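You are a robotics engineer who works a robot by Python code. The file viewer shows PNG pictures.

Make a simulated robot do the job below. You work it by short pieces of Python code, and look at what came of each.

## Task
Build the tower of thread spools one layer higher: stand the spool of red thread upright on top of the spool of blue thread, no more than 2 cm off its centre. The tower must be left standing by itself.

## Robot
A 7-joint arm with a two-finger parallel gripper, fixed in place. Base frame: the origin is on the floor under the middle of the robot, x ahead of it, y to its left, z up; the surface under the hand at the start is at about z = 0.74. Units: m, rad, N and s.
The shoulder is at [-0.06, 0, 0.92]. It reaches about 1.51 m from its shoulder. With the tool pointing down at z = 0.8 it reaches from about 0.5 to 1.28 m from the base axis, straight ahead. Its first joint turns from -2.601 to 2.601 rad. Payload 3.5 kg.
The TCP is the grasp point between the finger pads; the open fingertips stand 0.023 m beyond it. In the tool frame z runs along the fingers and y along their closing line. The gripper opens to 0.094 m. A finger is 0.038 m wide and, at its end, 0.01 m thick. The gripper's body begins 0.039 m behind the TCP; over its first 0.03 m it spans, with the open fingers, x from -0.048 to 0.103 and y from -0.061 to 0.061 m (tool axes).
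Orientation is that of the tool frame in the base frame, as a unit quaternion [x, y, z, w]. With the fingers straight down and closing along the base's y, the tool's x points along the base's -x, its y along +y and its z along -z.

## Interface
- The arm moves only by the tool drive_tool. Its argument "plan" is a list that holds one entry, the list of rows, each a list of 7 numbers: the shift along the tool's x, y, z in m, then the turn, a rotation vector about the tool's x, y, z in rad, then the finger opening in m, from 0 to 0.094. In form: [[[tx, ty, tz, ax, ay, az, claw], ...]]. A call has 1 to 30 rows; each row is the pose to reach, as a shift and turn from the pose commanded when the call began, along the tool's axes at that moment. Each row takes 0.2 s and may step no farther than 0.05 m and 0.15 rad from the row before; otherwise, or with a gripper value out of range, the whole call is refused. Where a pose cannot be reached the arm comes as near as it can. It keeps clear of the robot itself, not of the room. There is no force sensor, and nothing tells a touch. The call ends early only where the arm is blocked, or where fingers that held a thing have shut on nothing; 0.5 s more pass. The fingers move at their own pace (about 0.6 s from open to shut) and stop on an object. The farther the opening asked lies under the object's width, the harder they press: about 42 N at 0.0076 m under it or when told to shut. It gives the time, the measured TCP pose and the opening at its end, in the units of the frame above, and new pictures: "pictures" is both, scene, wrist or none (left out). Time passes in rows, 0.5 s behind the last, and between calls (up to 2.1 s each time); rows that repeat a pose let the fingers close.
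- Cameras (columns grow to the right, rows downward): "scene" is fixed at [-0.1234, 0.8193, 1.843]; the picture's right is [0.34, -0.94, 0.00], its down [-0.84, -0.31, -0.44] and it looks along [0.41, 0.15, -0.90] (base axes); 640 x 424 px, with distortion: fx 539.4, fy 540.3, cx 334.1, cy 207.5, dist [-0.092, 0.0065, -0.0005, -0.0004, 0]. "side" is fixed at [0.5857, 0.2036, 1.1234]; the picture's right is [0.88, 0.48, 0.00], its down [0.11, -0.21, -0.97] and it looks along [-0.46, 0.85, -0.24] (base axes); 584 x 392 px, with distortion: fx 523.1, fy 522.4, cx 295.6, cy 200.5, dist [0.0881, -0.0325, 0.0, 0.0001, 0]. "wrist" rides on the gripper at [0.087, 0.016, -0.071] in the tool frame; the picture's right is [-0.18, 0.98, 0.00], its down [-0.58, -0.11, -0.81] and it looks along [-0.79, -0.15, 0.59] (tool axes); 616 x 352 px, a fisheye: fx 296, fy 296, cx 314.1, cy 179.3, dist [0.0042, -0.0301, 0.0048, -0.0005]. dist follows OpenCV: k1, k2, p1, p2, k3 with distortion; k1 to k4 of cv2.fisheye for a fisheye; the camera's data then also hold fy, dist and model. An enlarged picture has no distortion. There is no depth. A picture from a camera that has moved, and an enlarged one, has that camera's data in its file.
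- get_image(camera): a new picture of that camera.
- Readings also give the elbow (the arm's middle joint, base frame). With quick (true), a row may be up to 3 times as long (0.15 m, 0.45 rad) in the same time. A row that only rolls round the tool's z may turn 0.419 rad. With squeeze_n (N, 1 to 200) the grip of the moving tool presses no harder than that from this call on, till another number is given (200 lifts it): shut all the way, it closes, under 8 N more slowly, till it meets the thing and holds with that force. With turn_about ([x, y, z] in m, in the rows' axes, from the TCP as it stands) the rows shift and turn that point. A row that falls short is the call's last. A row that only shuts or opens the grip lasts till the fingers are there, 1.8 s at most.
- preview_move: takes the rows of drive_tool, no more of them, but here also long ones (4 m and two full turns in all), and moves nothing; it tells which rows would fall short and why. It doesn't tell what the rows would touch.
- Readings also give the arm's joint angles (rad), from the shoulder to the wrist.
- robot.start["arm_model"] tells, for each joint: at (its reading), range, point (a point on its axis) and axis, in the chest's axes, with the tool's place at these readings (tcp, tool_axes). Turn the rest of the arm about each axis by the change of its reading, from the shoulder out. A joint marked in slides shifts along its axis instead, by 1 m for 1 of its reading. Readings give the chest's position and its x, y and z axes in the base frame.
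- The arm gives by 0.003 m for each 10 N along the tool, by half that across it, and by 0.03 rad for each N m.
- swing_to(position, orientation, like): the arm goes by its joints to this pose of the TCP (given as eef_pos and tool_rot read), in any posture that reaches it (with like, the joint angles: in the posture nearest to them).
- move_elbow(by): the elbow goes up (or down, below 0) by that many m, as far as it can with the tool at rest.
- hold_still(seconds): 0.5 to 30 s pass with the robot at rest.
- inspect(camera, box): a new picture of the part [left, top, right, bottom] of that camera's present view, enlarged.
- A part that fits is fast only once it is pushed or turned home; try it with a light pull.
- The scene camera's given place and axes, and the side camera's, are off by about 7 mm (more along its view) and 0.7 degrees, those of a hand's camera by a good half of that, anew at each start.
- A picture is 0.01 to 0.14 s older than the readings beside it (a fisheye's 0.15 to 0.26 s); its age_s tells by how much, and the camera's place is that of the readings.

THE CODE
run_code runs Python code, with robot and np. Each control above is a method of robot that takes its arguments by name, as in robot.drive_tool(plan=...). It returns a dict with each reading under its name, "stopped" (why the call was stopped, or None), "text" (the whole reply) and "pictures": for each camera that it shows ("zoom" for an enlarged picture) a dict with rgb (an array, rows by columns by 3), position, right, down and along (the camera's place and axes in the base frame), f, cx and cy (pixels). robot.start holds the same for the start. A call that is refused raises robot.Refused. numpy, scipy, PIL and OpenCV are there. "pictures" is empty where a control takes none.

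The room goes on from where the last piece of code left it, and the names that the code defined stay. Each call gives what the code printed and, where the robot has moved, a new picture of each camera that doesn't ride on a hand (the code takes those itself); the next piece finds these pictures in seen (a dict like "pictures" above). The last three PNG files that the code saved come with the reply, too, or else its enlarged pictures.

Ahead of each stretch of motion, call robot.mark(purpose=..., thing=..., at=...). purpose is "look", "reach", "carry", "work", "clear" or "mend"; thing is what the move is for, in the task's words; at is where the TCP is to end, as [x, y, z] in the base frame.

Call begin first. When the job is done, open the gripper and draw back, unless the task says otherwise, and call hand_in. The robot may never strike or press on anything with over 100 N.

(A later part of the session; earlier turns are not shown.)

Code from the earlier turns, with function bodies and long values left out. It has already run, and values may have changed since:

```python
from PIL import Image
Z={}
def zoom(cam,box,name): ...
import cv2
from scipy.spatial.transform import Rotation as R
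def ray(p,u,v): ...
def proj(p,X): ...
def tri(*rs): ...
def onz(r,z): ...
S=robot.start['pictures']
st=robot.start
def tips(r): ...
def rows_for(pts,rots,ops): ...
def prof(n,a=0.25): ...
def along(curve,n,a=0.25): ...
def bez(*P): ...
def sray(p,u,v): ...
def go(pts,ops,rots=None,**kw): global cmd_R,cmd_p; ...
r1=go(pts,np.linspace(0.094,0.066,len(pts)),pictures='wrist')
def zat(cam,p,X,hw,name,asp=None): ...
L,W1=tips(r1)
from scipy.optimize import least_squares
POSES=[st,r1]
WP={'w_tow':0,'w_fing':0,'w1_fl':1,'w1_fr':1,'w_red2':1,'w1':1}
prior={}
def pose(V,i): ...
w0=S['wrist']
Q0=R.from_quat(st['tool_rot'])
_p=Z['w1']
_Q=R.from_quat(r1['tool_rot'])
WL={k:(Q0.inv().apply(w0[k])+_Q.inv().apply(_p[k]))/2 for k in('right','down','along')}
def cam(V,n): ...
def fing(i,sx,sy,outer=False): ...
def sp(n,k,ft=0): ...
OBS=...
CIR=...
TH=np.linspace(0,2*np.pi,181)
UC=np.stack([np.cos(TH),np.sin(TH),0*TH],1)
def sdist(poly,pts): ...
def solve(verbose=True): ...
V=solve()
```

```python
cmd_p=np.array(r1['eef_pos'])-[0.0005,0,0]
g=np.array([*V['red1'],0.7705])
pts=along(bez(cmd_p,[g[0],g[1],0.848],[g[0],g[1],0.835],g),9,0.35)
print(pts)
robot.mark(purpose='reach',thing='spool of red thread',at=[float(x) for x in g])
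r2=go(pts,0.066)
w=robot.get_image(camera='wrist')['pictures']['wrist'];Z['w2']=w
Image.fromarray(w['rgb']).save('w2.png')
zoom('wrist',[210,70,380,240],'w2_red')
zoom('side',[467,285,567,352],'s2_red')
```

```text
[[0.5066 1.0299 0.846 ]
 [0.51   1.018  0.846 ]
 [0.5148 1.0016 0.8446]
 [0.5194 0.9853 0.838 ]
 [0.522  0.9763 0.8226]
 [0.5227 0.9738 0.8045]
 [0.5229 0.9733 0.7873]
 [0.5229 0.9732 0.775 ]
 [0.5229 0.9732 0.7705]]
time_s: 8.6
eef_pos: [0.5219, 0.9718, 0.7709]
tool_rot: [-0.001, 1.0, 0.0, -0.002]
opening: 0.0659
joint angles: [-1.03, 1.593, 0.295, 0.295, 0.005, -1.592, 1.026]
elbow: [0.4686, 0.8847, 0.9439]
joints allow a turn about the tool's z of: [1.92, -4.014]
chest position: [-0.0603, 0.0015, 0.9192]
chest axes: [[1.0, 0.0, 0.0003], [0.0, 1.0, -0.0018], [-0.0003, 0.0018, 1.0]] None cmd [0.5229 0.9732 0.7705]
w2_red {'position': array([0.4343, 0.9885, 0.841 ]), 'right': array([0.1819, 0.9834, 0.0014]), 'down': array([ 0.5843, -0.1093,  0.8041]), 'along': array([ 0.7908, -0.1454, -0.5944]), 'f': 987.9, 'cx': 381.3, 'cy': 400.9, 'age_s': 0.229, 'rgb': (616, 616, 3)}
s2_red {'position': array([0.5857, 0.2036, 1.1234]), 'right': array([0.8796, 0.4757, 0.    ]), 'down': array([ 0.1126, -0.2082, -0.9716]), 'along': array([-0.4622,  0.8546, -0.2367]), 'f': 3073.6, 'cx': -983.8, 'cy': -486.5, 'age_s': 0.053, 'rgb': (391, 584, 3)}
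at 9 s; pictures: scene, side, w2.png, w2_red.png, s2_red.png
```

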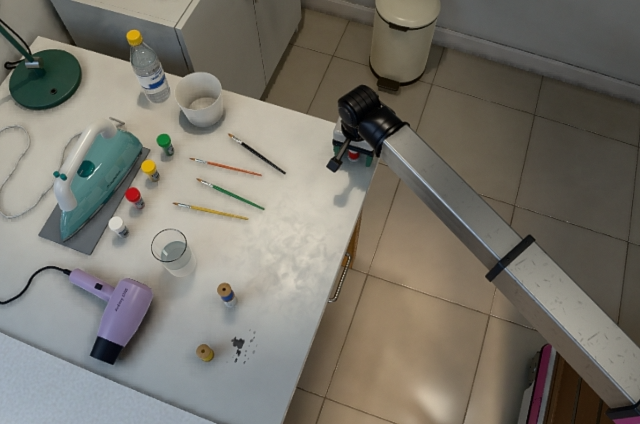

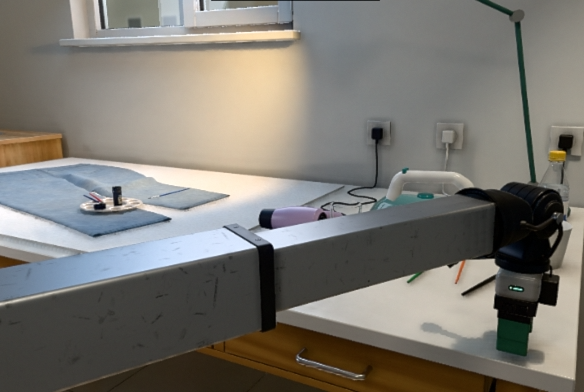

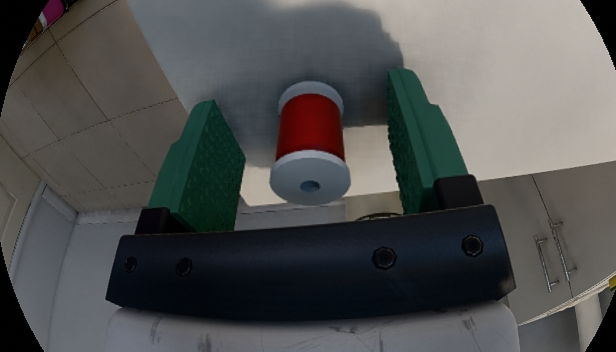

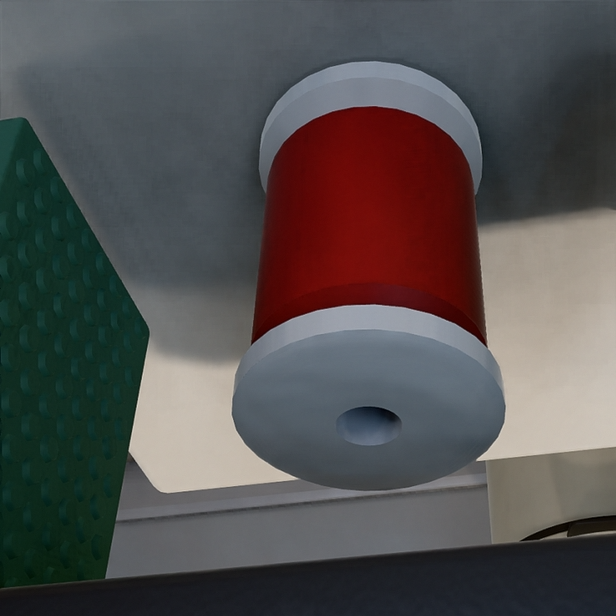

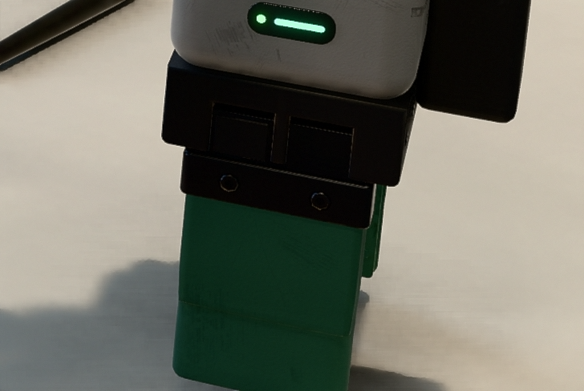

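```python
def addpose(r,names):
    POSES.append(r);i=len(POSES)-1
    for n in names:WP[n]=i
    prior['d%d'%i]=(np.zeros(3),0.0007);prior['q%d'%i]=(np.zeros(3),0.002)
    V['d%d'%i]=np.zeros(3);V['q%d'%i]=np.zeros(3)
    return i
addpose(r2,['w2','w2_red'])
print(proj(cam(V,'w2_red'),sp('red1',1)(V)))
OBS.append(('w2_red',sp('red1',1),(369.5,426),2))
CIR+=[('w2_red',sp('red1',1),[(232,410),(505,412),(370,490),(370,330)],2),('w2_red',sp('red1',1,-1),[(370,304)],2),('w2_red',sp('red1',0),[(370,61),(300,81),(445,85)],2)]
V=solve()
P,T=pose(V,2);print('red bottom in tool',T.inv().apply(sp('red1',0)(V)-P))
```

```text
[[369.015  434.4007]]
w1_fl (328, 123) [ 0.7 -0.4]
w1_fl (501, 420) [1.7 2.4]
w1_fr (198, 141) [-1.3 -0.8]
w_fing (175, 268) [-1.  -1.1]
w_fing (214, 324) [1.3 1.4]
w_fing (421, 225) [-0.9  0.2]
s1_f (173, 299) [1.8 0.7]
s1_f (364, 332) [-1.3 -0.2]
s_grip (353, 342) [ 0.7 -0. ]
s_grip (407, 344) [-0.3 -0.5]
s_grip (172, 353) [-0.5  0.4]
c_red2 (201, 171) [1.6 0.1]
c_red2 (236, 180) [-4.5 -0.2]
s_red (298, 119.5) [ 0.9 -0.4]
c_red (318, 161) [-0.5  0.9]
s_red2 (299.5, 110) [-0.4 -0. ]
c_red2 (324, 172.5) [0.4 0.3]
s_tow (387, 72) [-0.3  1.4]
c_tow (307, 166) [0.2 0.3]
w_tow (280.5, 498) [-0.9 -1.4]
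s_tow (101.5, 141) [ 0.2 -0.3]
c_yel (299.5, 194.5) [0.2 0.7]
w_tow (270.5, 225.5) [ 0.1 -0.2]
w2_red (369.5, 426) [-0.6 -4.5]
w_red2 circ [ 0.4  0.1 -0.9 -1.3]
w_red2 circ [-0.7  0.7 -1. ]
w_red2 circ [ 1.   2.  -0.2]
s_red2 circ [ 0.4 -0.1  0.4]
c_red2 circ [-0.2  0.3 -1.6]
c_red2 circ [ 0.6 -0.2 -2.1]
s_red circ [-0.1 -0.9]
s_tow circ [0.9]
w_tow circ [1.5]
c_tow circ [-0.8 -1.1]
w2_red circ [ 0.6  0.2 -2.6  3. ]
w2_red circ [0.3]
w2_red circ [-0.7 -0.3 -0.5]
sp [-0.001  -0.0012  0.    ] +- [0.0028 0.0034 0.0035]
sr [0.0026 0.0095 0.0061] +- [0.0037 0.0017 0.0033]
cp [-0.0042 -0.0036  0.0078] +- [0.0043 0.0049 0.0036]
cr [-0.0183  0.0043 -0.0169] +- [0.0045 0.0036 0.0028]
wp [-0.0063  0.0016  0.0005] +- [0.0005 0.0005 0.0007]
wr [-0.003   0.0046  0.0044] +- [0.0032 0.0024 0.0028]
red0 [0.5005 1.0219] +- [0.0007 0.0008]
red1 [0.5227 0.9732] +- [0.0006 0.0005]
blue [0.0991 1.1068] +- [0.0009 0.0013]
yel [-0.0211  1.107 ] +- [0.001  0.0015]
zt [0.7397] +- [0.0007]
h [0.0421] +- [0.0003]
r [0.0139] +- [0.0001]
ft [0.0036] +- [0.0003]
e [0.0013] +- [0.0003]
d0 [ 0.0001 -0.0001 -0.0002] +- [0.0007 0.0007 0.0006]
d1 [-0.0001  0.0002 -0.0004] +- [0.0005 0.0005 0.0006]
q0 [-0.0006  0.0004 -0.0008] +- [0.0019 0.0018 0.0019]
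q1 [0.0007 0.0002 0.0001] +- [0.0019 0.0019 0.002 ]
d2 [ 0.0001 -0.0001  0.0005] +- [0.0005 0.0005 0.0006]
q2 [ 0.0002  0.0004 -0.    ] +- [0.002  0.0019 0.002 ]
red bottom in tool [-0.0009  0.0014  0.0317]
at 9 s; pictures: none, as the robot has not moved
```

```python
r3=go([cmd_p],0.0,squeeze_n=15)
zoom('wrist',[210,70,380,240],'w3_red')
zoom('scene',[186,268,266,322],'c_tow3')
```

```text
time_s: 11.9
eef_pos: [0.522, 0.9715, 0.7694]
tool_rot: [-0.002, 1.0, 0.0, -0.001]
opening: 0.0269
joint angles: [-1.031, 1.593, 0.297, 0.297, 0.002, -1.593, 1.028]
elbow: [0.4705, 0.8861, 0.9441]
joints allow a turn about the tool's z of: [1.92, -4.014]
chest position: [-0.0604, 0.0014, 0.9192]
chest axes: [[1.0, 0.0, 0.0004], [0.0, 1.0, -0.0017], [-0.0004, 0.0017, 1.0]] None cmd [0.5229 0.9732 0.7705]
w3_red {'position': array([0.4347, 0.9876, 0.8414]), 'right': array([ 0.1805,  0.9836, -0.0012]), 'down': array([ 0.5826, -0.1059,  0.8058]), 'along': array([ 0.7925, -0.1461, -0.5922]), 'f': 987.9, 'cx': 381.3, 'cy': 400.9, 'age_s': 0.251, 'rgb': (616, 616, 3)}
c_tow3 {'position': array([-0.1234,  0.8193,  1.843 ]), 'right': array([ 0.344, -0.939,  0.   ]), 'down': array([-0.8433, -0.3089, -0.4397]), 'along': array([ 0.4129,  0.1513, -0.8981]), 'f': 4132.6, 'cx': 1154.9, 'cy': -463.9, 'age_s': 0.083, 'rgb': (422, 640, 3)}
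at 12 s; pictures: scene, side, w3_red.png, c_tow3.png
```

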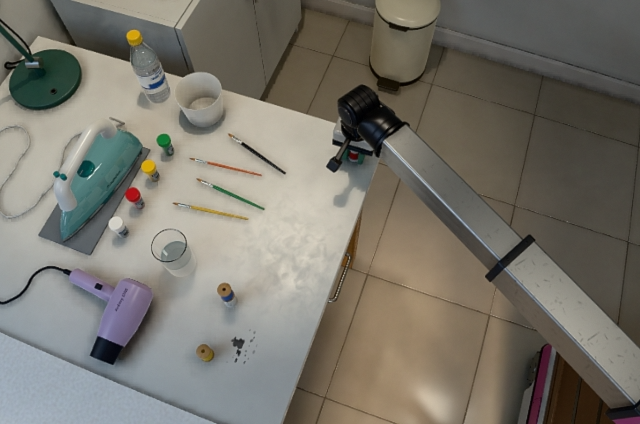

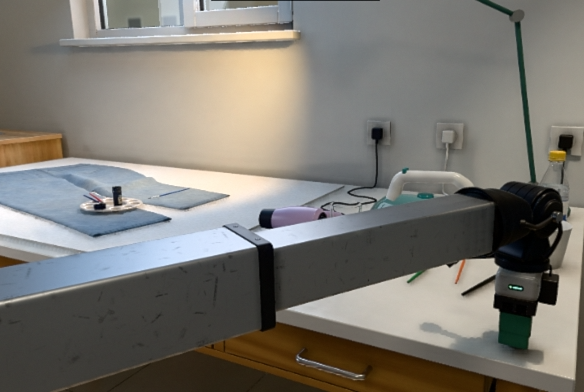

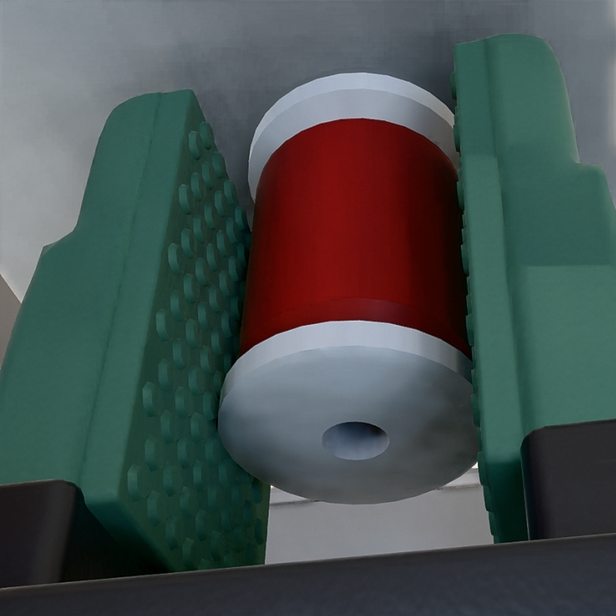

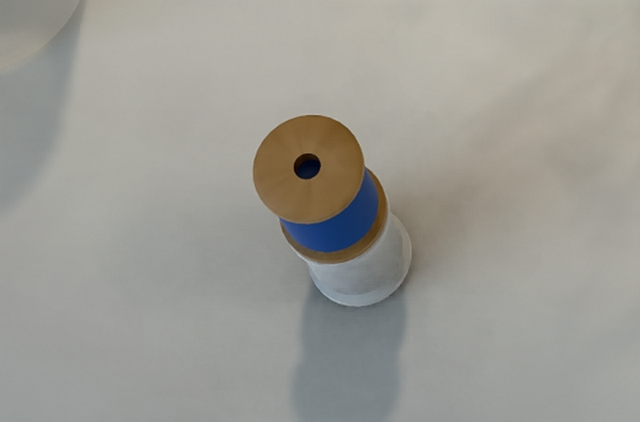

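```python
hov=np.array([V['blue'][0]-0.001,V['blue'][1]+0.0005,0.876])
pts=along(bez(cmd_p,cmd_p+[0,0,0.15],[hov[0]+0.03,hov[1]-0.01,0.97],hov),18,0.35)
print(pts,np.linalg.norm(np.diff(np.vstack([cmd_p,pts]),axis=0),axis=1).max())
robot.mark(purpose='carry',thing='spool of red thread',at=[float(hov[0]),float(hov[1]),0.855])
r4=go(pts,0.0)
w=robot.get_image(camera='wrist')['pictures']['wrist'];Z['w4']=w
zoom('wrist',[210,70,380,240],'w4_red')
zoom('wrist',[240,0,380,140],'w4_tow')
zoom('side',[245,195,360,272],'s4_tow')
```

```text
[[0.5227 0.9733 0.7753]
 [0.5207 0.9739 0.7894]
 [0.5128 0.9764 0.8105]
 [0.4958 0.9817 0.8344]
 [0.4702 0.9898 0.857 ]
 [0.4387 0.9997 0.8762]
 [0.4045 1.0105 0.8916]
 [0.369  1.0216 0.9035]
 [0.3327 1.033  0.9126]
 [0.2959 1.0446 0.919 ]
 [0.2588 1.0563 0.9228]
 [0.2216 1.0681 0.9238]
 [0.1852 1.0796 0.9214]
 [0.1523 1.09   0.9151]
 [0.1255 1.0985 0.9049]
 [0.1078 1.1041 0.8919]
 [0.0999 1.1067 0.8805]
 [0.0981 1.1073 0.876 ]] 0.039091233399164864
time_s: 16.0
eef_pos: [0.0964, 1.106, 0.8765]
tool_rot: [-0.002, 1.0, 0.0, 0.0]
opening: 0.0269
joint angles: [-1.429, 1.689, 0.291, 0.291, 0.002, -1.689, 1.426]
elbow: [0.0841, 1.0029, 1.0374]
joints allow a turn about the tool's z of: [1.571, -4.363]
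chest position: [-0.0606, 0.0017, 0.9191]
chest axes: [[1.0, 0.0001, 0.0006], [-0.0001, 1.0, -0.002], [-0.0006, 0.002, 1.0]] None cmd [0.0981 1.1073 0.876 ]
w4_red {'position': array([0.0082, 1.1224, 0.9483]), 'right': array([ 0.1816,  0.9834, -0.0019]), 'down': array([ 0.5812, -0.1057,  0.8069]), 'along': array([ 0.7932, -0.1476, -0.5907]), 'f': 987.9, 'cx': 381.3, 'cy': 400.9, 'age_s': 0.233, 'rgb': (616, 616, 3)}
w4_tow {'position': array([0.0082, 1.1224, 0.9483]), 'right': array([ 0.1816,  0.9834, -0.0019]), 'down': array([ 0.5812, -0.1057,  0.8069]), 'along': array([ 0.7932, -0.1476, -0.5907]), 'f': 1060.7, 'cx': 326.0, 'cy': 757.3, 'age_s': 0.233, 'rgb': (616, 616, 3)}
s4_tow {'position': array([0.5857, 0.2036, 1.1234]), 'right': array([0.8796, 0.4757, 0.    ]), 'down': array([ 0.1126, -0.2082, -0.9716]), 'along': array([-0.4622,  0.8546, -0.2367]), 'f': 2659.0, 'cx': 257.0, 'cy': 28.0, 'age_s': 0.089, 'rgb': (391, 584, 3)}
at 16 s; pictures: scene, side, w4_red.png, w4_tow.png, s4_tow.png
```

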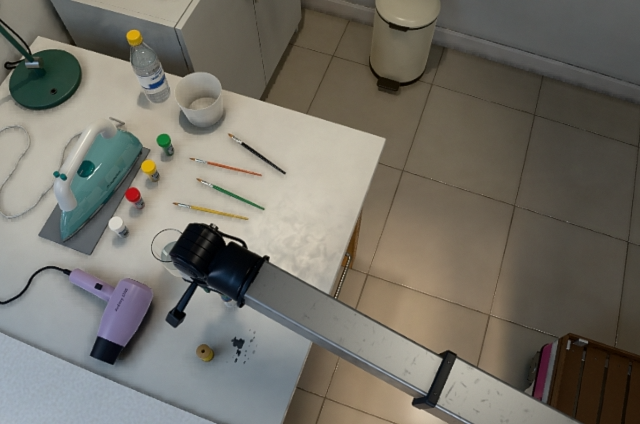

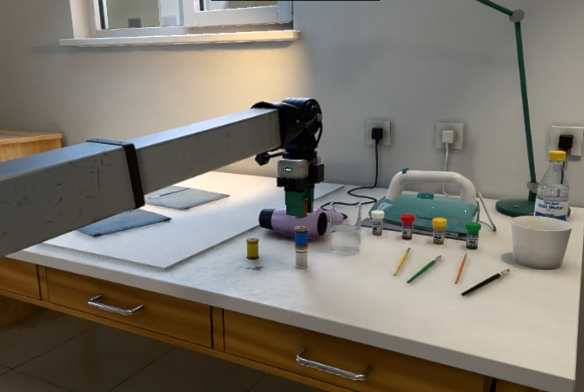

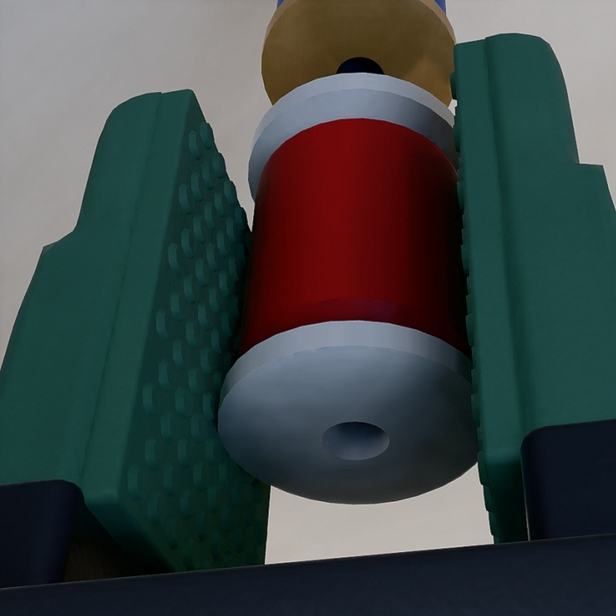

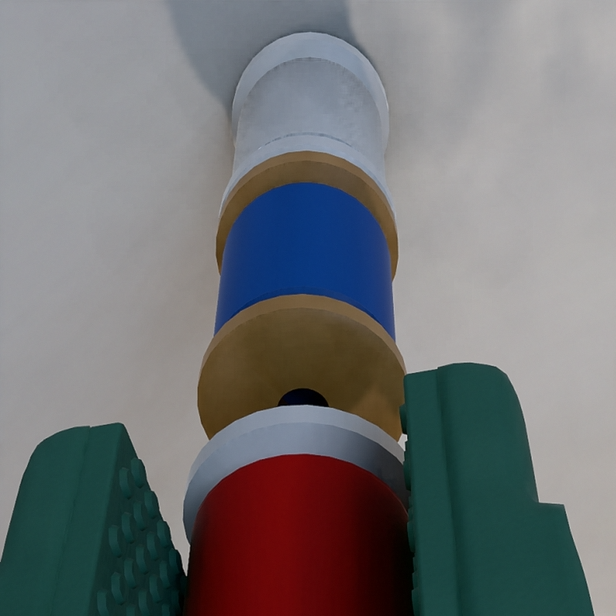

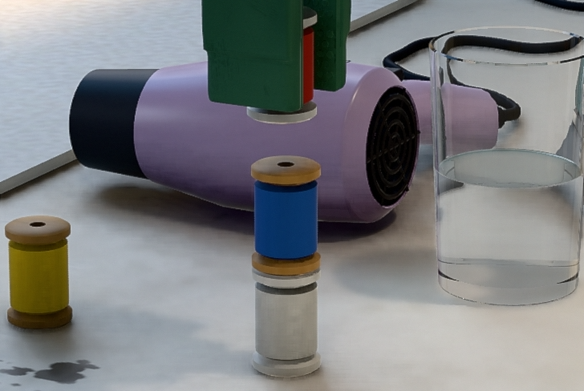

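```python
i4=addpose(r4,['w4','w4_red','w4_tow'])
p=zoom('side',[272,200,330,239],'s4_gap')
prior['held']=([0.097,1.106,0.846],1)
def hd(k,ft=0): return lambda V:V['held']+[0,0,k*V['h'][0]+ft*V['ft'][0]]
OBS+=[('w4_red',hd(1),(355.5,440.5),2),('s4_tow',sp('blue',2),(286,164),1.5),
('w4_red',fing(i4,1,-1),(191,89),4),('w4_red',fing(i4,1,1),(455,43),4),('s4_tow',fing(i4,1,-1,1),(208,102),2)]
CIR+=[('w4_red',hd(1),[(218,425),(360,504),(360,346)],2),('w4_red',hd(1,-1),[(360,320)],2),('w4_red',hd(0),[(360,72),(290,92),(430,92)],2),
('w4_tow',sp('blue',2),[(197,400),(305,307),(208,436)],2),('w4_tow',sp('blue',2,-1),[(305,293),(240,312),(380,326)],2),('w4_tow',sp('blue',1),[(307,151)],2),
('s4_tow',hd(0),[(282,123.5),(247,115),(317,115)],1.5),('s4_tow',sp('blue',2),[(251,165),(321,165)],1.5)]
V=solve()
print('delta',sp('blue',2)(V)-V['held'])
P,T=pose(V,i4);print('red bottom in tool',T.inv().apply(V['held']-P))
im=p['rgb'].copy()
for f in (hd(0),sp('blue',2)):
    for q in proj(cam(V,'s4_gap'),f(V)+UC[::6]*V['r'][0]): cv2.circle(im,tuple(int(round(x)) for x in q),1,(0,255,0),-1)
Image.fromarray(im).save('ov.png')
```

```text
s4_gap {'position': array([0.5857, 0.2036, 1.1234]), 'right': array([0.8796, 0.4757, 0.    ]), 'down': array([ 0.1126, -0.2082, -0.9716]), 'along': array([-0.4622,  0.8546, -0.2367]), 'f': 5246.2, 'cx': 237.8, 'cy': 4.8, 'age_s': 0.089, 'rgb': (391, 584, 3)}
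w1_fl (328, 123) [ 0.2 -0.1]
w1_fl (501, 420) [1.7 2.7]
w1_fr (198, 141) [-2.5 -1. ]
w_fing (175, 268) [-1. -1.]
w_fing (214, 324) [1.3 1.5]
w_fing (421, 225) [-1.1  0.2]
s1_f (173, 299) [1.9 0.6]
s1_f (364, 332) [-1.3 -0.3]
s_grip (353, 342) [ 0.7 -0.2]
s_grip (407, 344) [-0.3 -0.7]
s_grip (172, 353) [-0.3  0.6]
c_red2 (201, 171) [ 1.2 -0.2]
c_red2 (236, 180) [-4.8 -0.3]
s_red (298, 119.5) [ 0.8 -0.6]
c_red (318, 161) [-0.3  0.8]
s_red2 (299.5, 110) [-0.2 -0.1]
c_red2 (324, 172.5) [0.4 0.2]
s_tow (387, 72) [-0.4  1.4]
c_tow (307, 166) [0.6 0.5]
w_tow (280.5, 498) [-0.8 -1.3]
s_tow (101.5, 141) [ 0.2 -0.3]
c_yel (299.5, 194.5) [-0.1  0.7]
w_tow (270.5, 225.5) [-0.2  0.1]
w2_red (369.5, 426) [-0.7 -4.4]
w4_red (355.5, 440.5) [-0.  -4.9]
s4_tow (286, 164) [-0.5  1.5]
w4_red (191, 89) [-0.5 -1. ]
w4_red (455, 43) [ 1.1 -0.2]
s4_tow (208, 102) [ 0.8 -0. ]
w_red2 circ [ 0.3 -0.1 -1.  -1.6]
w_red2 circ [-0.4  0.6 -0.9]
w_red2 circ [ 0.4  1.7 -0.9]
s_red2 circ [ 0.4 -0.1  0.3]
c_red2 circ [-0.4 -0.  -1.8]
c_red2 circ [ 0.3 -0.5 -2.3]
s_red circ [ 0.  -0.9]
s_tow circ [0.7]
w_tow circ [1.5]
c_tow circ [-0.6 -1.3]
w2_red circ [ 0.2 -0.2 -2.8  2.8]
w2_red circ [0.4]
w2_red circ [-0.7 -0.3 -0.7]
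w4_red circ [ 0.6 -1.   3.1]
w4_red circ [0.3]
w4_red circ [-0.2 -1.1  0.8]
w4_tow circ [ 0.8  1.9 -1. ]
w4_tow circ [ 0.4 -0.4 -1.7]
w4_tow circ [-0.9]
s4_tow circ [0.9 0.8 0.1]
s4_tow circ [-0.3  0.6]
sp [-0.0008 -0.0011  0.0018] +- [0.0026 0.0031 0.0031]
sr [0.0006 0.0094 0.0063] +- [0.0032 0.0016 0.003 ]
cp [-0.0029 -0.004   0.0072] +- [0.0038 0.0048 0.0033]
cr [-0.019   0.0045 -0.0153] +- [0.0045 0.0035 0.0021]
wp [-0.0064  0.0018  0.0006] +- [0.0004 0.0004 0.0006]
wr [-0.0026  0.0049  0.0055] +- [0.0029 0.0022 0.0024]
red0 [0.5005 1.0217] +- [0.0007 0.0007]
red1 [0.5228 0.9731] +- [0.0006 0.0005]
blue [0.0994 1.1058] +- [0.0006 0.0007]
yel [-0.0208  1.106 ] +- [0.0008 0.0009]
zt [0.7397] +- [0.0006]
h [0.0422] +- [0.0002]
r [0.014] +- [0.0001]
ft [0.0035] +- [0.0002]
e [0.0012] +- [0.0002]
d0 [ 0.0002 -0.0003 -0.0001] +- [0.0007 0.0007 0.0006]
d1 [-0.0001  0.0002 -0.0004] +- [0.0005 0.0005 0.0005]
q0 [-0.0009 -0.     -0.0011] +- [0.0019 0.0018 0.0018]
q1 [0.0008 0.0001 0.0002] +- [0.0019 0.0019 0.002 ]
d2 [-0.     -0.0001  0.0007] +- [0.0005 0.0005 0.0005]
q2 [ 0.0002  0.0004 -0.    ] +- [0.002  0.0019 0.002 ]
d3 [-0.      0.0003 -0.0003] +- [0.0005 0.0006 0.0005]
q3 [ 0.0002  0.0006 -0.    ] +- [0.0019 0.0019 0.002 ]
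held [0.0979 1.1062 0.8455] +- [0.0006 0.0006 0.0006]
delta [ 0.0015 -0.0004 -0.0214]
red bottom in tool [-0.0015 -0.0001  0.0307]
at 16 s; pictures: s4_gap.png, ov.png
```

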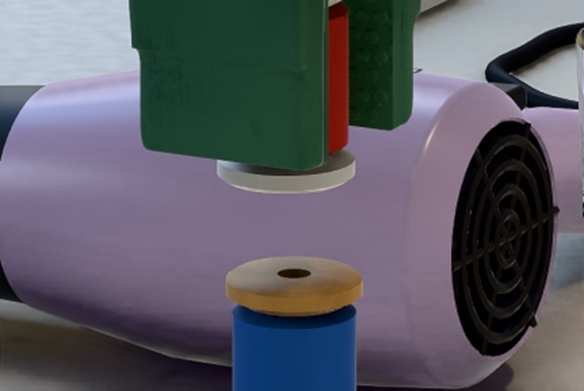

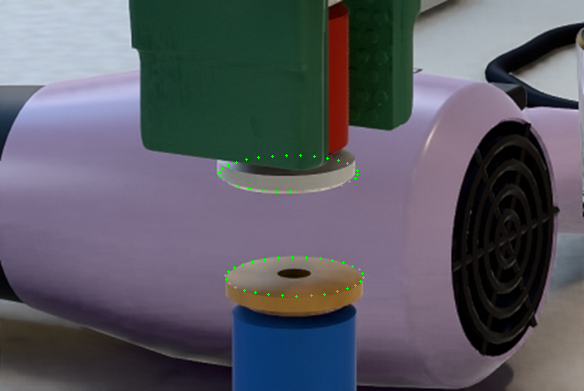

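```python
tgt=cmd_p+[0.0015,-0.0003,-0.0212]
pts=along(bez(cmd_p,[tgt[0],tgt[1],cmd_p[2]-0.008],tgt),6,0.5)
r5=go(pts,0.0)
zoom('wrist',[210,70,380,240],'w5_red')
zoom('wrist',[240,0,380,140],'w5_tow')
zoom('side',[262,205,342,259],'s5_gap')
```

```text
time_s: 17.5
eef_pos: [0.0982, 1.1057, 0.8573]
tool_rot: [-0.002, 1.0, 0.0, 0.0]
opening: 0.0269
joint angles: [-1.428, 1.67, 0.291, 0.291, 0.002, -1.672, 1.424]
elbow: [0.0844, 1.0052, 1.0226]
joints allow a turn about the tool's z of: [1.571, -4.363]
chest position: [-0.0606, 0.0016, 0.9192]
chest axes: [[1.0, 0.0, 0.0006], [0.0, 1.0, -0.0019], [-0.0006, 0.0019, 1.0]] None cmd [0.0996 1.107  0.8548]
w5_red {'position': array([0.0117, 1.1227, 0.9273]), 'right': array([ 0.1812,  0.9834, -0.0001]), 'down': array([ 0.5811, -0.107 ,  0.8068]), 'along': array([ 0.7934, -0.1463, -0.5909]), 'f': 987.9, 'cx': 381.3, 'cy': 400.9, 'age_s': 0.251, 'rgb': (616, 616, 3)}
w5_tow {'position': array([0.0117, 1.1227, 0.9273]), 'right': array([ 0.1812,  0.9834, -0.0001]), 'down': array([ 0.5811, -0.107 ,  0.8068]), 'along': array([ 0.7934, -0.1463, -0.5909]), 'f': 1060.7, 'cx': 326.0, 'cy': 757.3, 'age_s': 0.251, 'rgb': (616, 616, 3)}
s5_gap {'position': array([0.5857, 0.2036, 1.1234]), 'right': array([0.8796, 0.4757, 0.    ]), 'down': array([ 0.1126, -0.2082, -0.9716]), 'along': array([-0.4622,  0.8546, -0.2367]), 'f': 3788.9, 'cx': 245.8, 'cy': -32.4, 'age_s': 0.108, 'rgb': (391, 584, 3)}
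at 18 s; pictures: scene, side, w5_red.png, w5_tow.png, s5_gap.png
```

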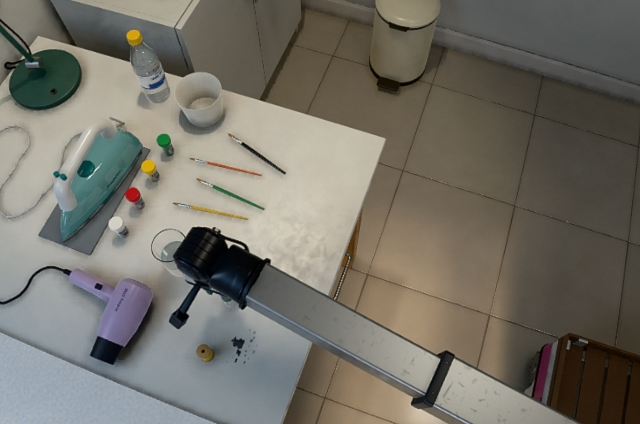

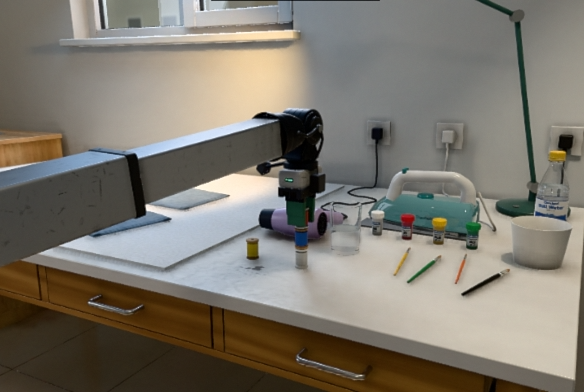

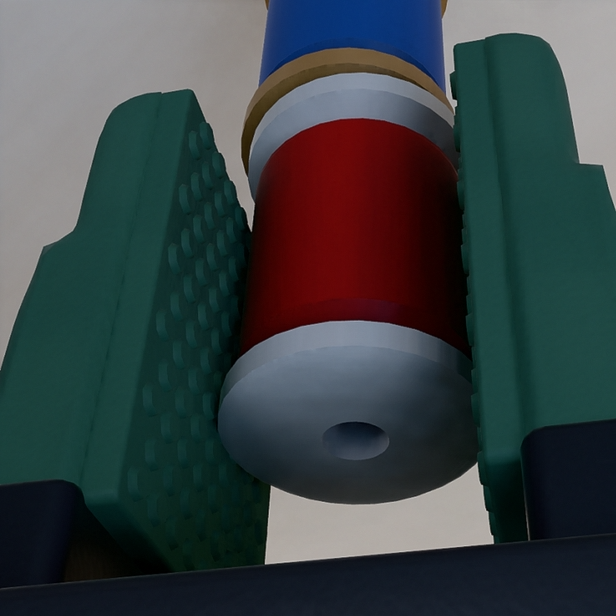

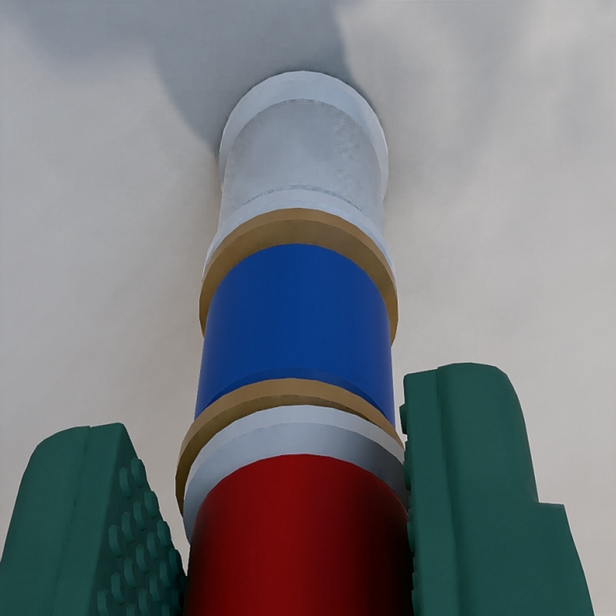

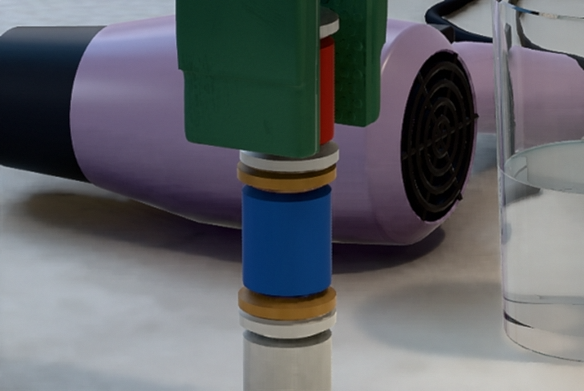

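```python
p=zoom('side',[272,200,330,239],'s5_gap2')
a=Z['s4_gap']['rgb'];b=p['rgb']
Image.fromarray(np.hstack([a[150:330,200:380],b[150:330,200:380]])).resize((1440,720),Image.BICUBIC).save('cmp.png')
for y in range(170,198):print(y,a[y,282:296].mean(0).round(), '|', y+98,b[y+98,288:302].mean(0).round(), '|', y+118,a[y+118,288:302].mean(0).round(),b[y+118,288:302].mean(0).round())
```

```text
s5_gap2 {'position': array([0.5857, 0.2036, 1.1234]), 'right': array([0.8796, 0.4757, 0.    ]), 'down': array([ 0.1126, -0.2082, -0.9716]), 'along': array([-0.4622,  0.8546, -0.2367]), 'f': 5246.2, 'cx': 237.8, 'cy': 4.8, 'age_s': 0.108, 'rgb': (391, 584, 3)}
170 [39. 43. 34.] | 268 [42. 40. 34.] | 288 [117.  89.  61.] [74. 63. 53.]
171 [41. 39. 33.] | 269 [43. 39. 34.] | 289 [120.  90.  60.] [57. 45. 32.]
172 [44. 40. 35.] | 270 [38. 34. 29.] | 290 [122.  91.  59.] [33. 20.  4.]
173 [44. 41. 35.] | 271 [48. 45. 39.] | 291 [122.  90.  57.] [32. 19.  1.]
174 [32. 29. 23.] | 272 [89. 86. 79.] | 292 [122.  88.  52.] [35. 22.  1.]
175 [63. 60. 54.] | 273 [128. 125. 116.] | 293 [122.  87.  49.] [40. 25.  2.]
176 [126. 123. 115.] | 274 [141. 139. 129.] | 294 [123.  88.  46.] [44. 29.  4.]
177 [138. 135. 126.] | 275 [134. 132. 122.] | 295 [125.  89.  45.] [45. 29.  2.]
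178 [132. 128. 119.] | 276 [133. 130. 120.] | 296 [124.  88.  42.] [44. 26.  0.]
179 [130. 127. 118.] | 277 [132. 129. 120.] | 297 [126.  90.  41.] [69. 46. 10.]
180 [130. 127. 118.] | 278 [132. 129. 120.] | 298 [131.  94.  43.] [105.  76.  33.]
181 [130. 127. 119.] | 279 [133. 129. 120.] | 299 [131.  94.  41.] [116.  83.  36.]
182 [131. 127. 119.] | 280 [134. 131. 122.] | 300 [130.  93.  41.] [116.  82.  33.]
183 [131. 127. 119.] | 281 [135. 132. 122.] | 301 [130.  93.  41.] [114.  80.  32.]
184 [131. 128. 119.] | 282 [134. 131. 122.] | 302 [131.  93.  41.] [114.  80.  32.]
185 [131. 127. 118.] | 283 [133. 129. 120.] | 303 [131.  93.  40.] [114.  80.  32.]
186 [131. 127. 118.] | 284 [132. 129. 120.] | 304 [131.  93.  40.] [114.  80.  32.]
187 [130. 127. 118.] | 285 [138. 134. 125.] | 305 [131.  93.  40.] [114.  80.  32.]
188 [130. 126. 117.] | 286 [120. 115. 106.] | 306 [131.  93.  40.] [113.  80.  32.]
189 [130. 126. 115.] | 287 [84. 76. 67.] | 307 [130.  92.  40.] [113.  80.  32.]
190 [139. 132. 118.] | 288 [74. 63. 53.] | 308 [130.  92.  40.] [113.  80.  31.]
191 [154. 145. 129.] | 289 [57. 45. 32.] | 309 [130.  93.  41.] [112.  79.  31.]
192 [166. 154. 143.] | 290 [33. 20.  4.] | 310 [129.  93.  42.] [113.  80.  33.]
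193 [146. 132. 134.] | 291 [32. 19.  1.] | 311 [123.  89.  43.] [110.  79.  36.]
194 [121. 106. 123.] | 292 [35. 22.  1.] | 312 [106.  75.  37.] [96. 68. 32.]
195 [122. 106. 131.] | 293 [40. 25.  2.] | 313 [92. 64. 33.] [78. 52. 25.]
196 [124. 108. 135.] | 294 [44. 29.  4.] | 314 [91. 65. 40.] [69. 46. 25.]
197 [124. 108. 135.] | 295 [45. 29.  2.] | 315 [77. 55. 39.] [64. 44. 31.]
at 18 s; pictures: s5_gap2.png, cmp.png
```

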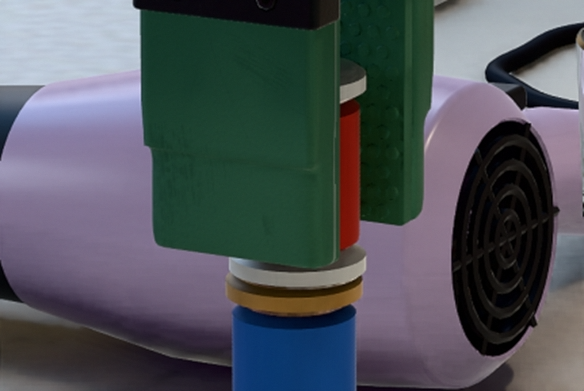

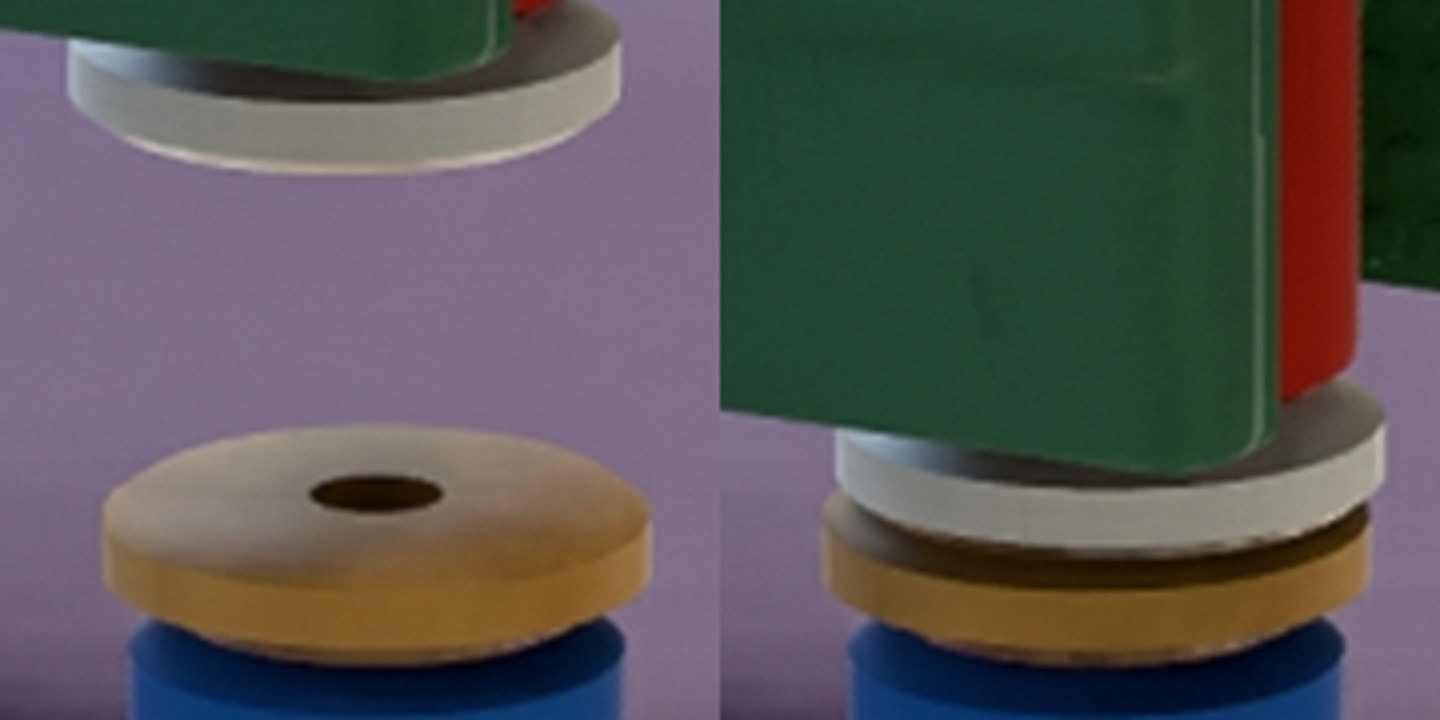

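```python
r6=go([cmd_p+[-0.0005,-0.0003,-0.0012]],0.0)
p=zoom('side',[272,200,330,239],'s6_gap2')
zoom('side',[262,212,342,266],'s6_gap')
zoom('wrist',[210,70,380,240],'w6_red')
b=p['rgb']
print([(y,int(b[y,288:302].mean())) for y in range(270,303)])
```

```text
time_s: 18.1
eef_pos: [0.0974, 1.1048, 0.8573]
tool_rot: [-0.002, 1.0, 0.0, 0.0]
opening: 0.0269
joint angles: [-1.429, 1.67, 0.291, 0.291, 0.0, -1.67, 1.426]
elbow: [0.0829, 1.003, 1.0191]
joints allow a turn about the tool's z of: [1.571, -4.363]
chest position: [-0.0606, 0.0014, 0.9192]
chest axes: [[1.0, 0.0, 0.0006], [0.0, 1.0, -0.0018], [-0.0006, 0.0018, 1.0]] None cmd [0.0991 1.1067 0.8536]
s6_gap2 {'position': array([0.5857, 0.2036, 1.1234]), 'right': array([0.8796, 0.4757, 0.    ]), 'down': array([ 0.1126, -0.2082, -0.9716]), 'along': array([-0.4622,  0.8546, -0.2367]), 'f': 5246.2, 'cx': 237.8, 'cy': 4.8, 'age_s': 0.109, 'rgb': (391, 584, 3)}
s6_gap {'position': array([0.5857, 0.2036, 1.1234]), 'right': array([0.8796, 0.4757, 0.    ]), 'down': array([ 0.1126, -0.2082, -0.9716]), 'along': array([-0.4622,  0.8546, -0.2367]), 'f': 3794.6, 'cx': 245.7, 'cy': -83.7, 'age_s': 0.109, 'rgb': (391, 584, 3)}
w6_red {'position': array([0.0104, 1.1225, 0.9271]), 'right': array([ 0.1793,  0.9838, -0.0008]), 'down': array([ 0.5816, -0.1054,  0.8066]), 'along': array([ 0.7934, -0.1451, -0.5911]), 'f': 987.9, 'cx': 381.3, 'cy': 400.9, 'age_s': 0.252, 'rgb': (616, 616, 3)}
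[(270, 35), (271, 28), (272, 34), (273, 85), (274, 127), (275, 130), (276, 128), (277, 126), (278, 126), (279, 126), (280, 126), (281, 127), (282, 127), (283, 127), (284, 126), (285, 125), (286, 129), (287, 121), (288, 71), (289, 46), (290, 44), (291, 24), (292, 18), (293, 22), (294, 24), (295, 24), (296, 24), (297, 25), (298, 42), (299, 73), (300, 82), (301, 77), (302, 76)]
at 18 s; pictures: scene, side, s6_gap2.png, s6_gap.png, w6_red.png
```

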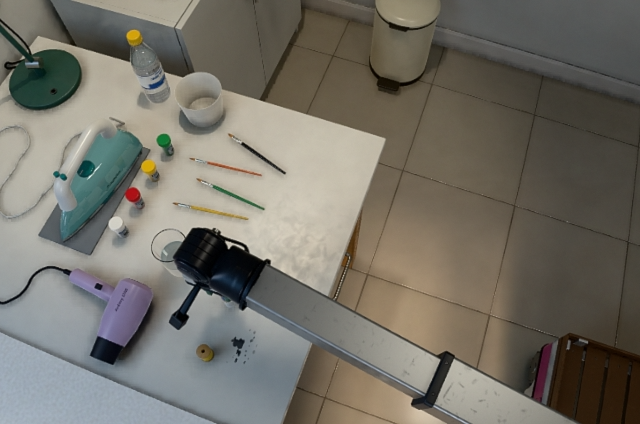

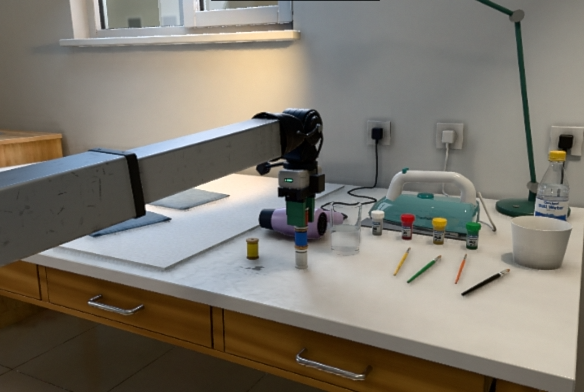

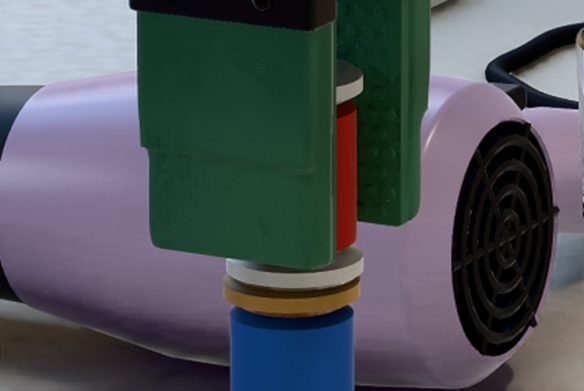

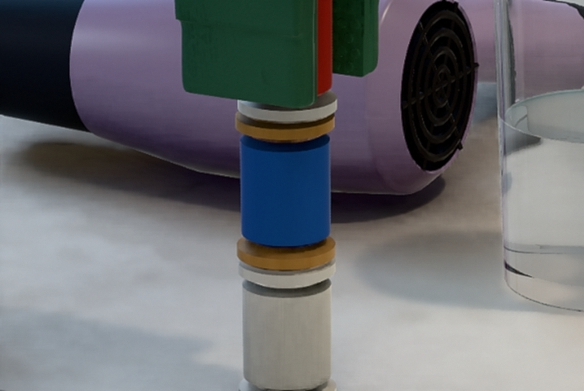

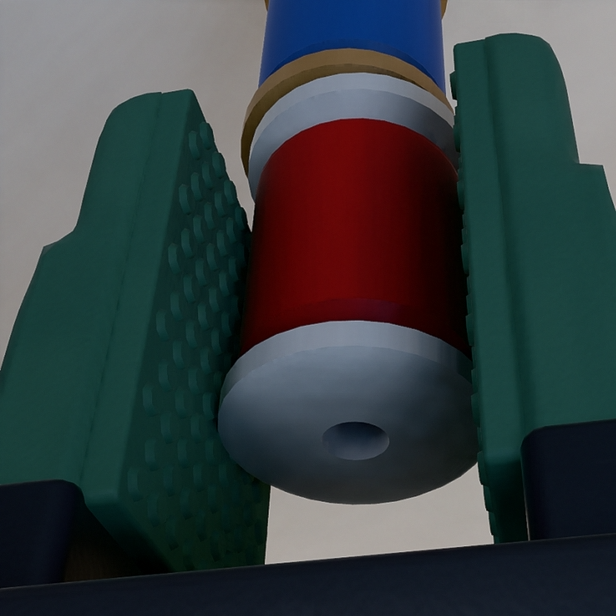

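```python
b0=cmd_p+[0.0002,0,0.0012]
end=b0+[0,-0.04,0.15]
up=along(bez(b0,b0+[0,0,0.08],b0+[0,0,0.11],b0+[0,0,0.13],end),9,0.45)
pts=np.vstack([[b0]*4,up])
ops=[0.029,0.036,0.05,0.066,0.08]+[0.094]*8
robot.mark(purpose='clear',thing='spool of red thread',at=[float(x) for x in end])
r7=go(pts,ops)
zoom('side',[245,198,360,275],'s7_tow')
w=robot.get_image(camera='wrist')['pictures']['wrist'];Image.fromarray(w['rgb']).save('w7.png')
zoom('side',[272,200,330,239],'s7_gap2')
```

```text
time_s: 21.7
eef_pos: [0.0986, 1.0667, 1.0058]
tool_rot: [-0.001, 1.0, 0.0, 0.001]
opening: 0.0939
joint angles: [-1.422, 1.808, 0.283, 0.283, -0.002, -1.806, 1.419]
elbow: [0.085, 0.9667, 1.1568]
joints allow a turn about the tool's z of: [1.571, -4.363]
chest position: [-0.0606, 0.0016, 0.9191]
chest axes: [[1.0, 0.0, 0.0006], [0.0, 1.0, -0.002], [-0.0006, 0.002, 1.0]] None cmd [0.0993 1.0667 1.0048]
s7_tow {'position': array([0.5857, 0.2036, 1.1234]), 'right': array([0.8796, 0.4757, 0.    ]), 'down': array([ 0.1126, -0.2082, -0.9716]), 'along': array([-0.4622,  0.8546, -0.2367]), 'f': 2658.5, 'cx': 256.8, 'cy': 12.7, 'age_s': 0.047, 'rgb': (391, 584, 3)}
s7_gap2 {'position': array([0.5857, 0.2036, 1.1234]), 'right': array([0.8796, 0.4757, 0.    ]), 'down': array([ 0.1126, -0.2082, -0.9716]), 'along': array([-0.4622,  0.8546, -0.2367]), 'f': 5246.2, 'cx': 237.8, 'cy': 4.8, 'age_s': 0.047, 'rgb': (391, 584, 3)}
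at 22 s; pictures: scene, side, s7_tow.png, w7.png, s7_gap2.png
```

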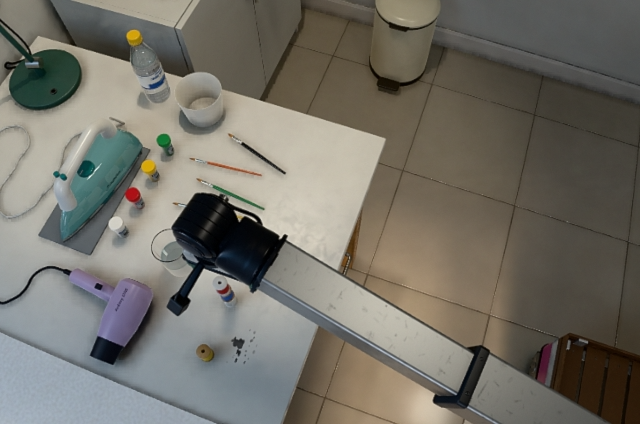

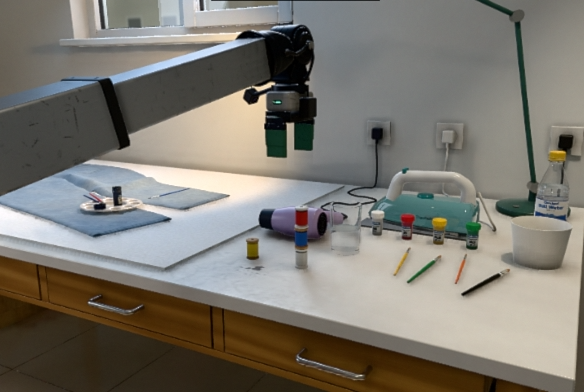

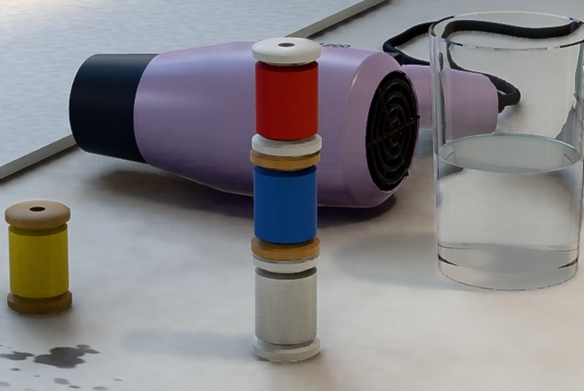

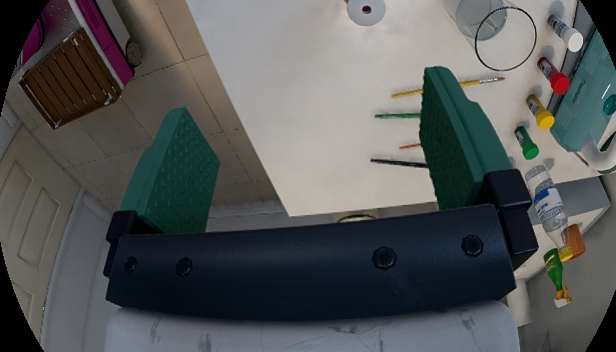

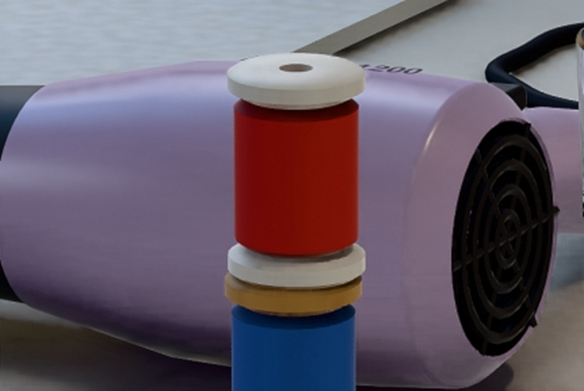

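```python
zoom('scene',[186,264,266,318],'c8_tow')
zoom('side',[272,200,330,239],'s8_gap2')
for n in('c8_tow','s8_gap2'):print(n,'ideal top',proj(cam(V,n),sp('blue',3)(V)))
```

```text
c8_tow {'position': array([-0.1234,  0.8193,  1.843 ]), 'right': array([ 0.344, -0.939,  0.   ]), 'down': array([-0.8433, -0.3089, -0.4397]), 'along': array([ 0.4129,  0.1513, -0.8981]), 'f': 4139.3, 'cx': 1156.2, 'cy': -434.0, 'age_s': 0.057, 'rgb': (422, 640, 3)}
s8_gap2 {'position': array([0.5857, 0.2036, 1.1234]), 'right': array([0.8796, 0.4757, 0.    ]), 'down': array([ 0.1126, -0.2082, -0.9716]), 'along': array([-0.4622,  0.8546, -0.2367]), 'f': 5246.2, 'cx': 237.8, 'cy': 4.8, 'age_s': 0.047, 'rgb': (391, 584, 3)}
c8_tow ideal top [[278.5839 147.2389]]
s8_gap2 ideal top [[292.898   75.0504]]
at 22 s; pictures: c8_tow.png, s8_gap2.png
```

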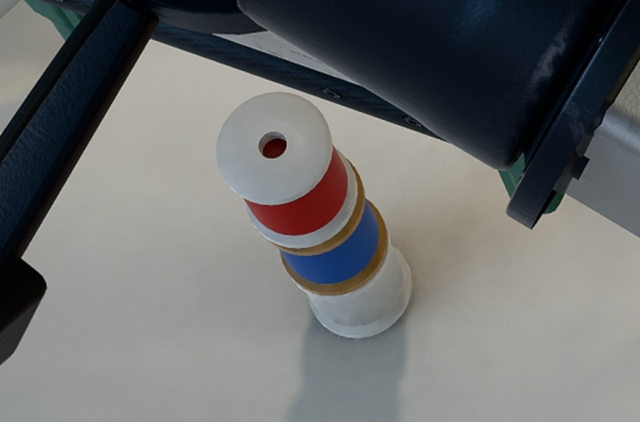

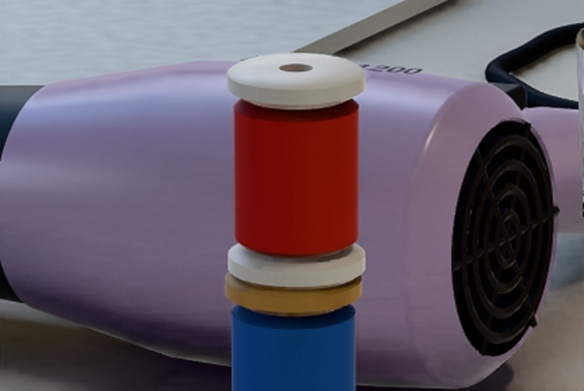

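Request:
hand_in()

```text
Handed in.
```

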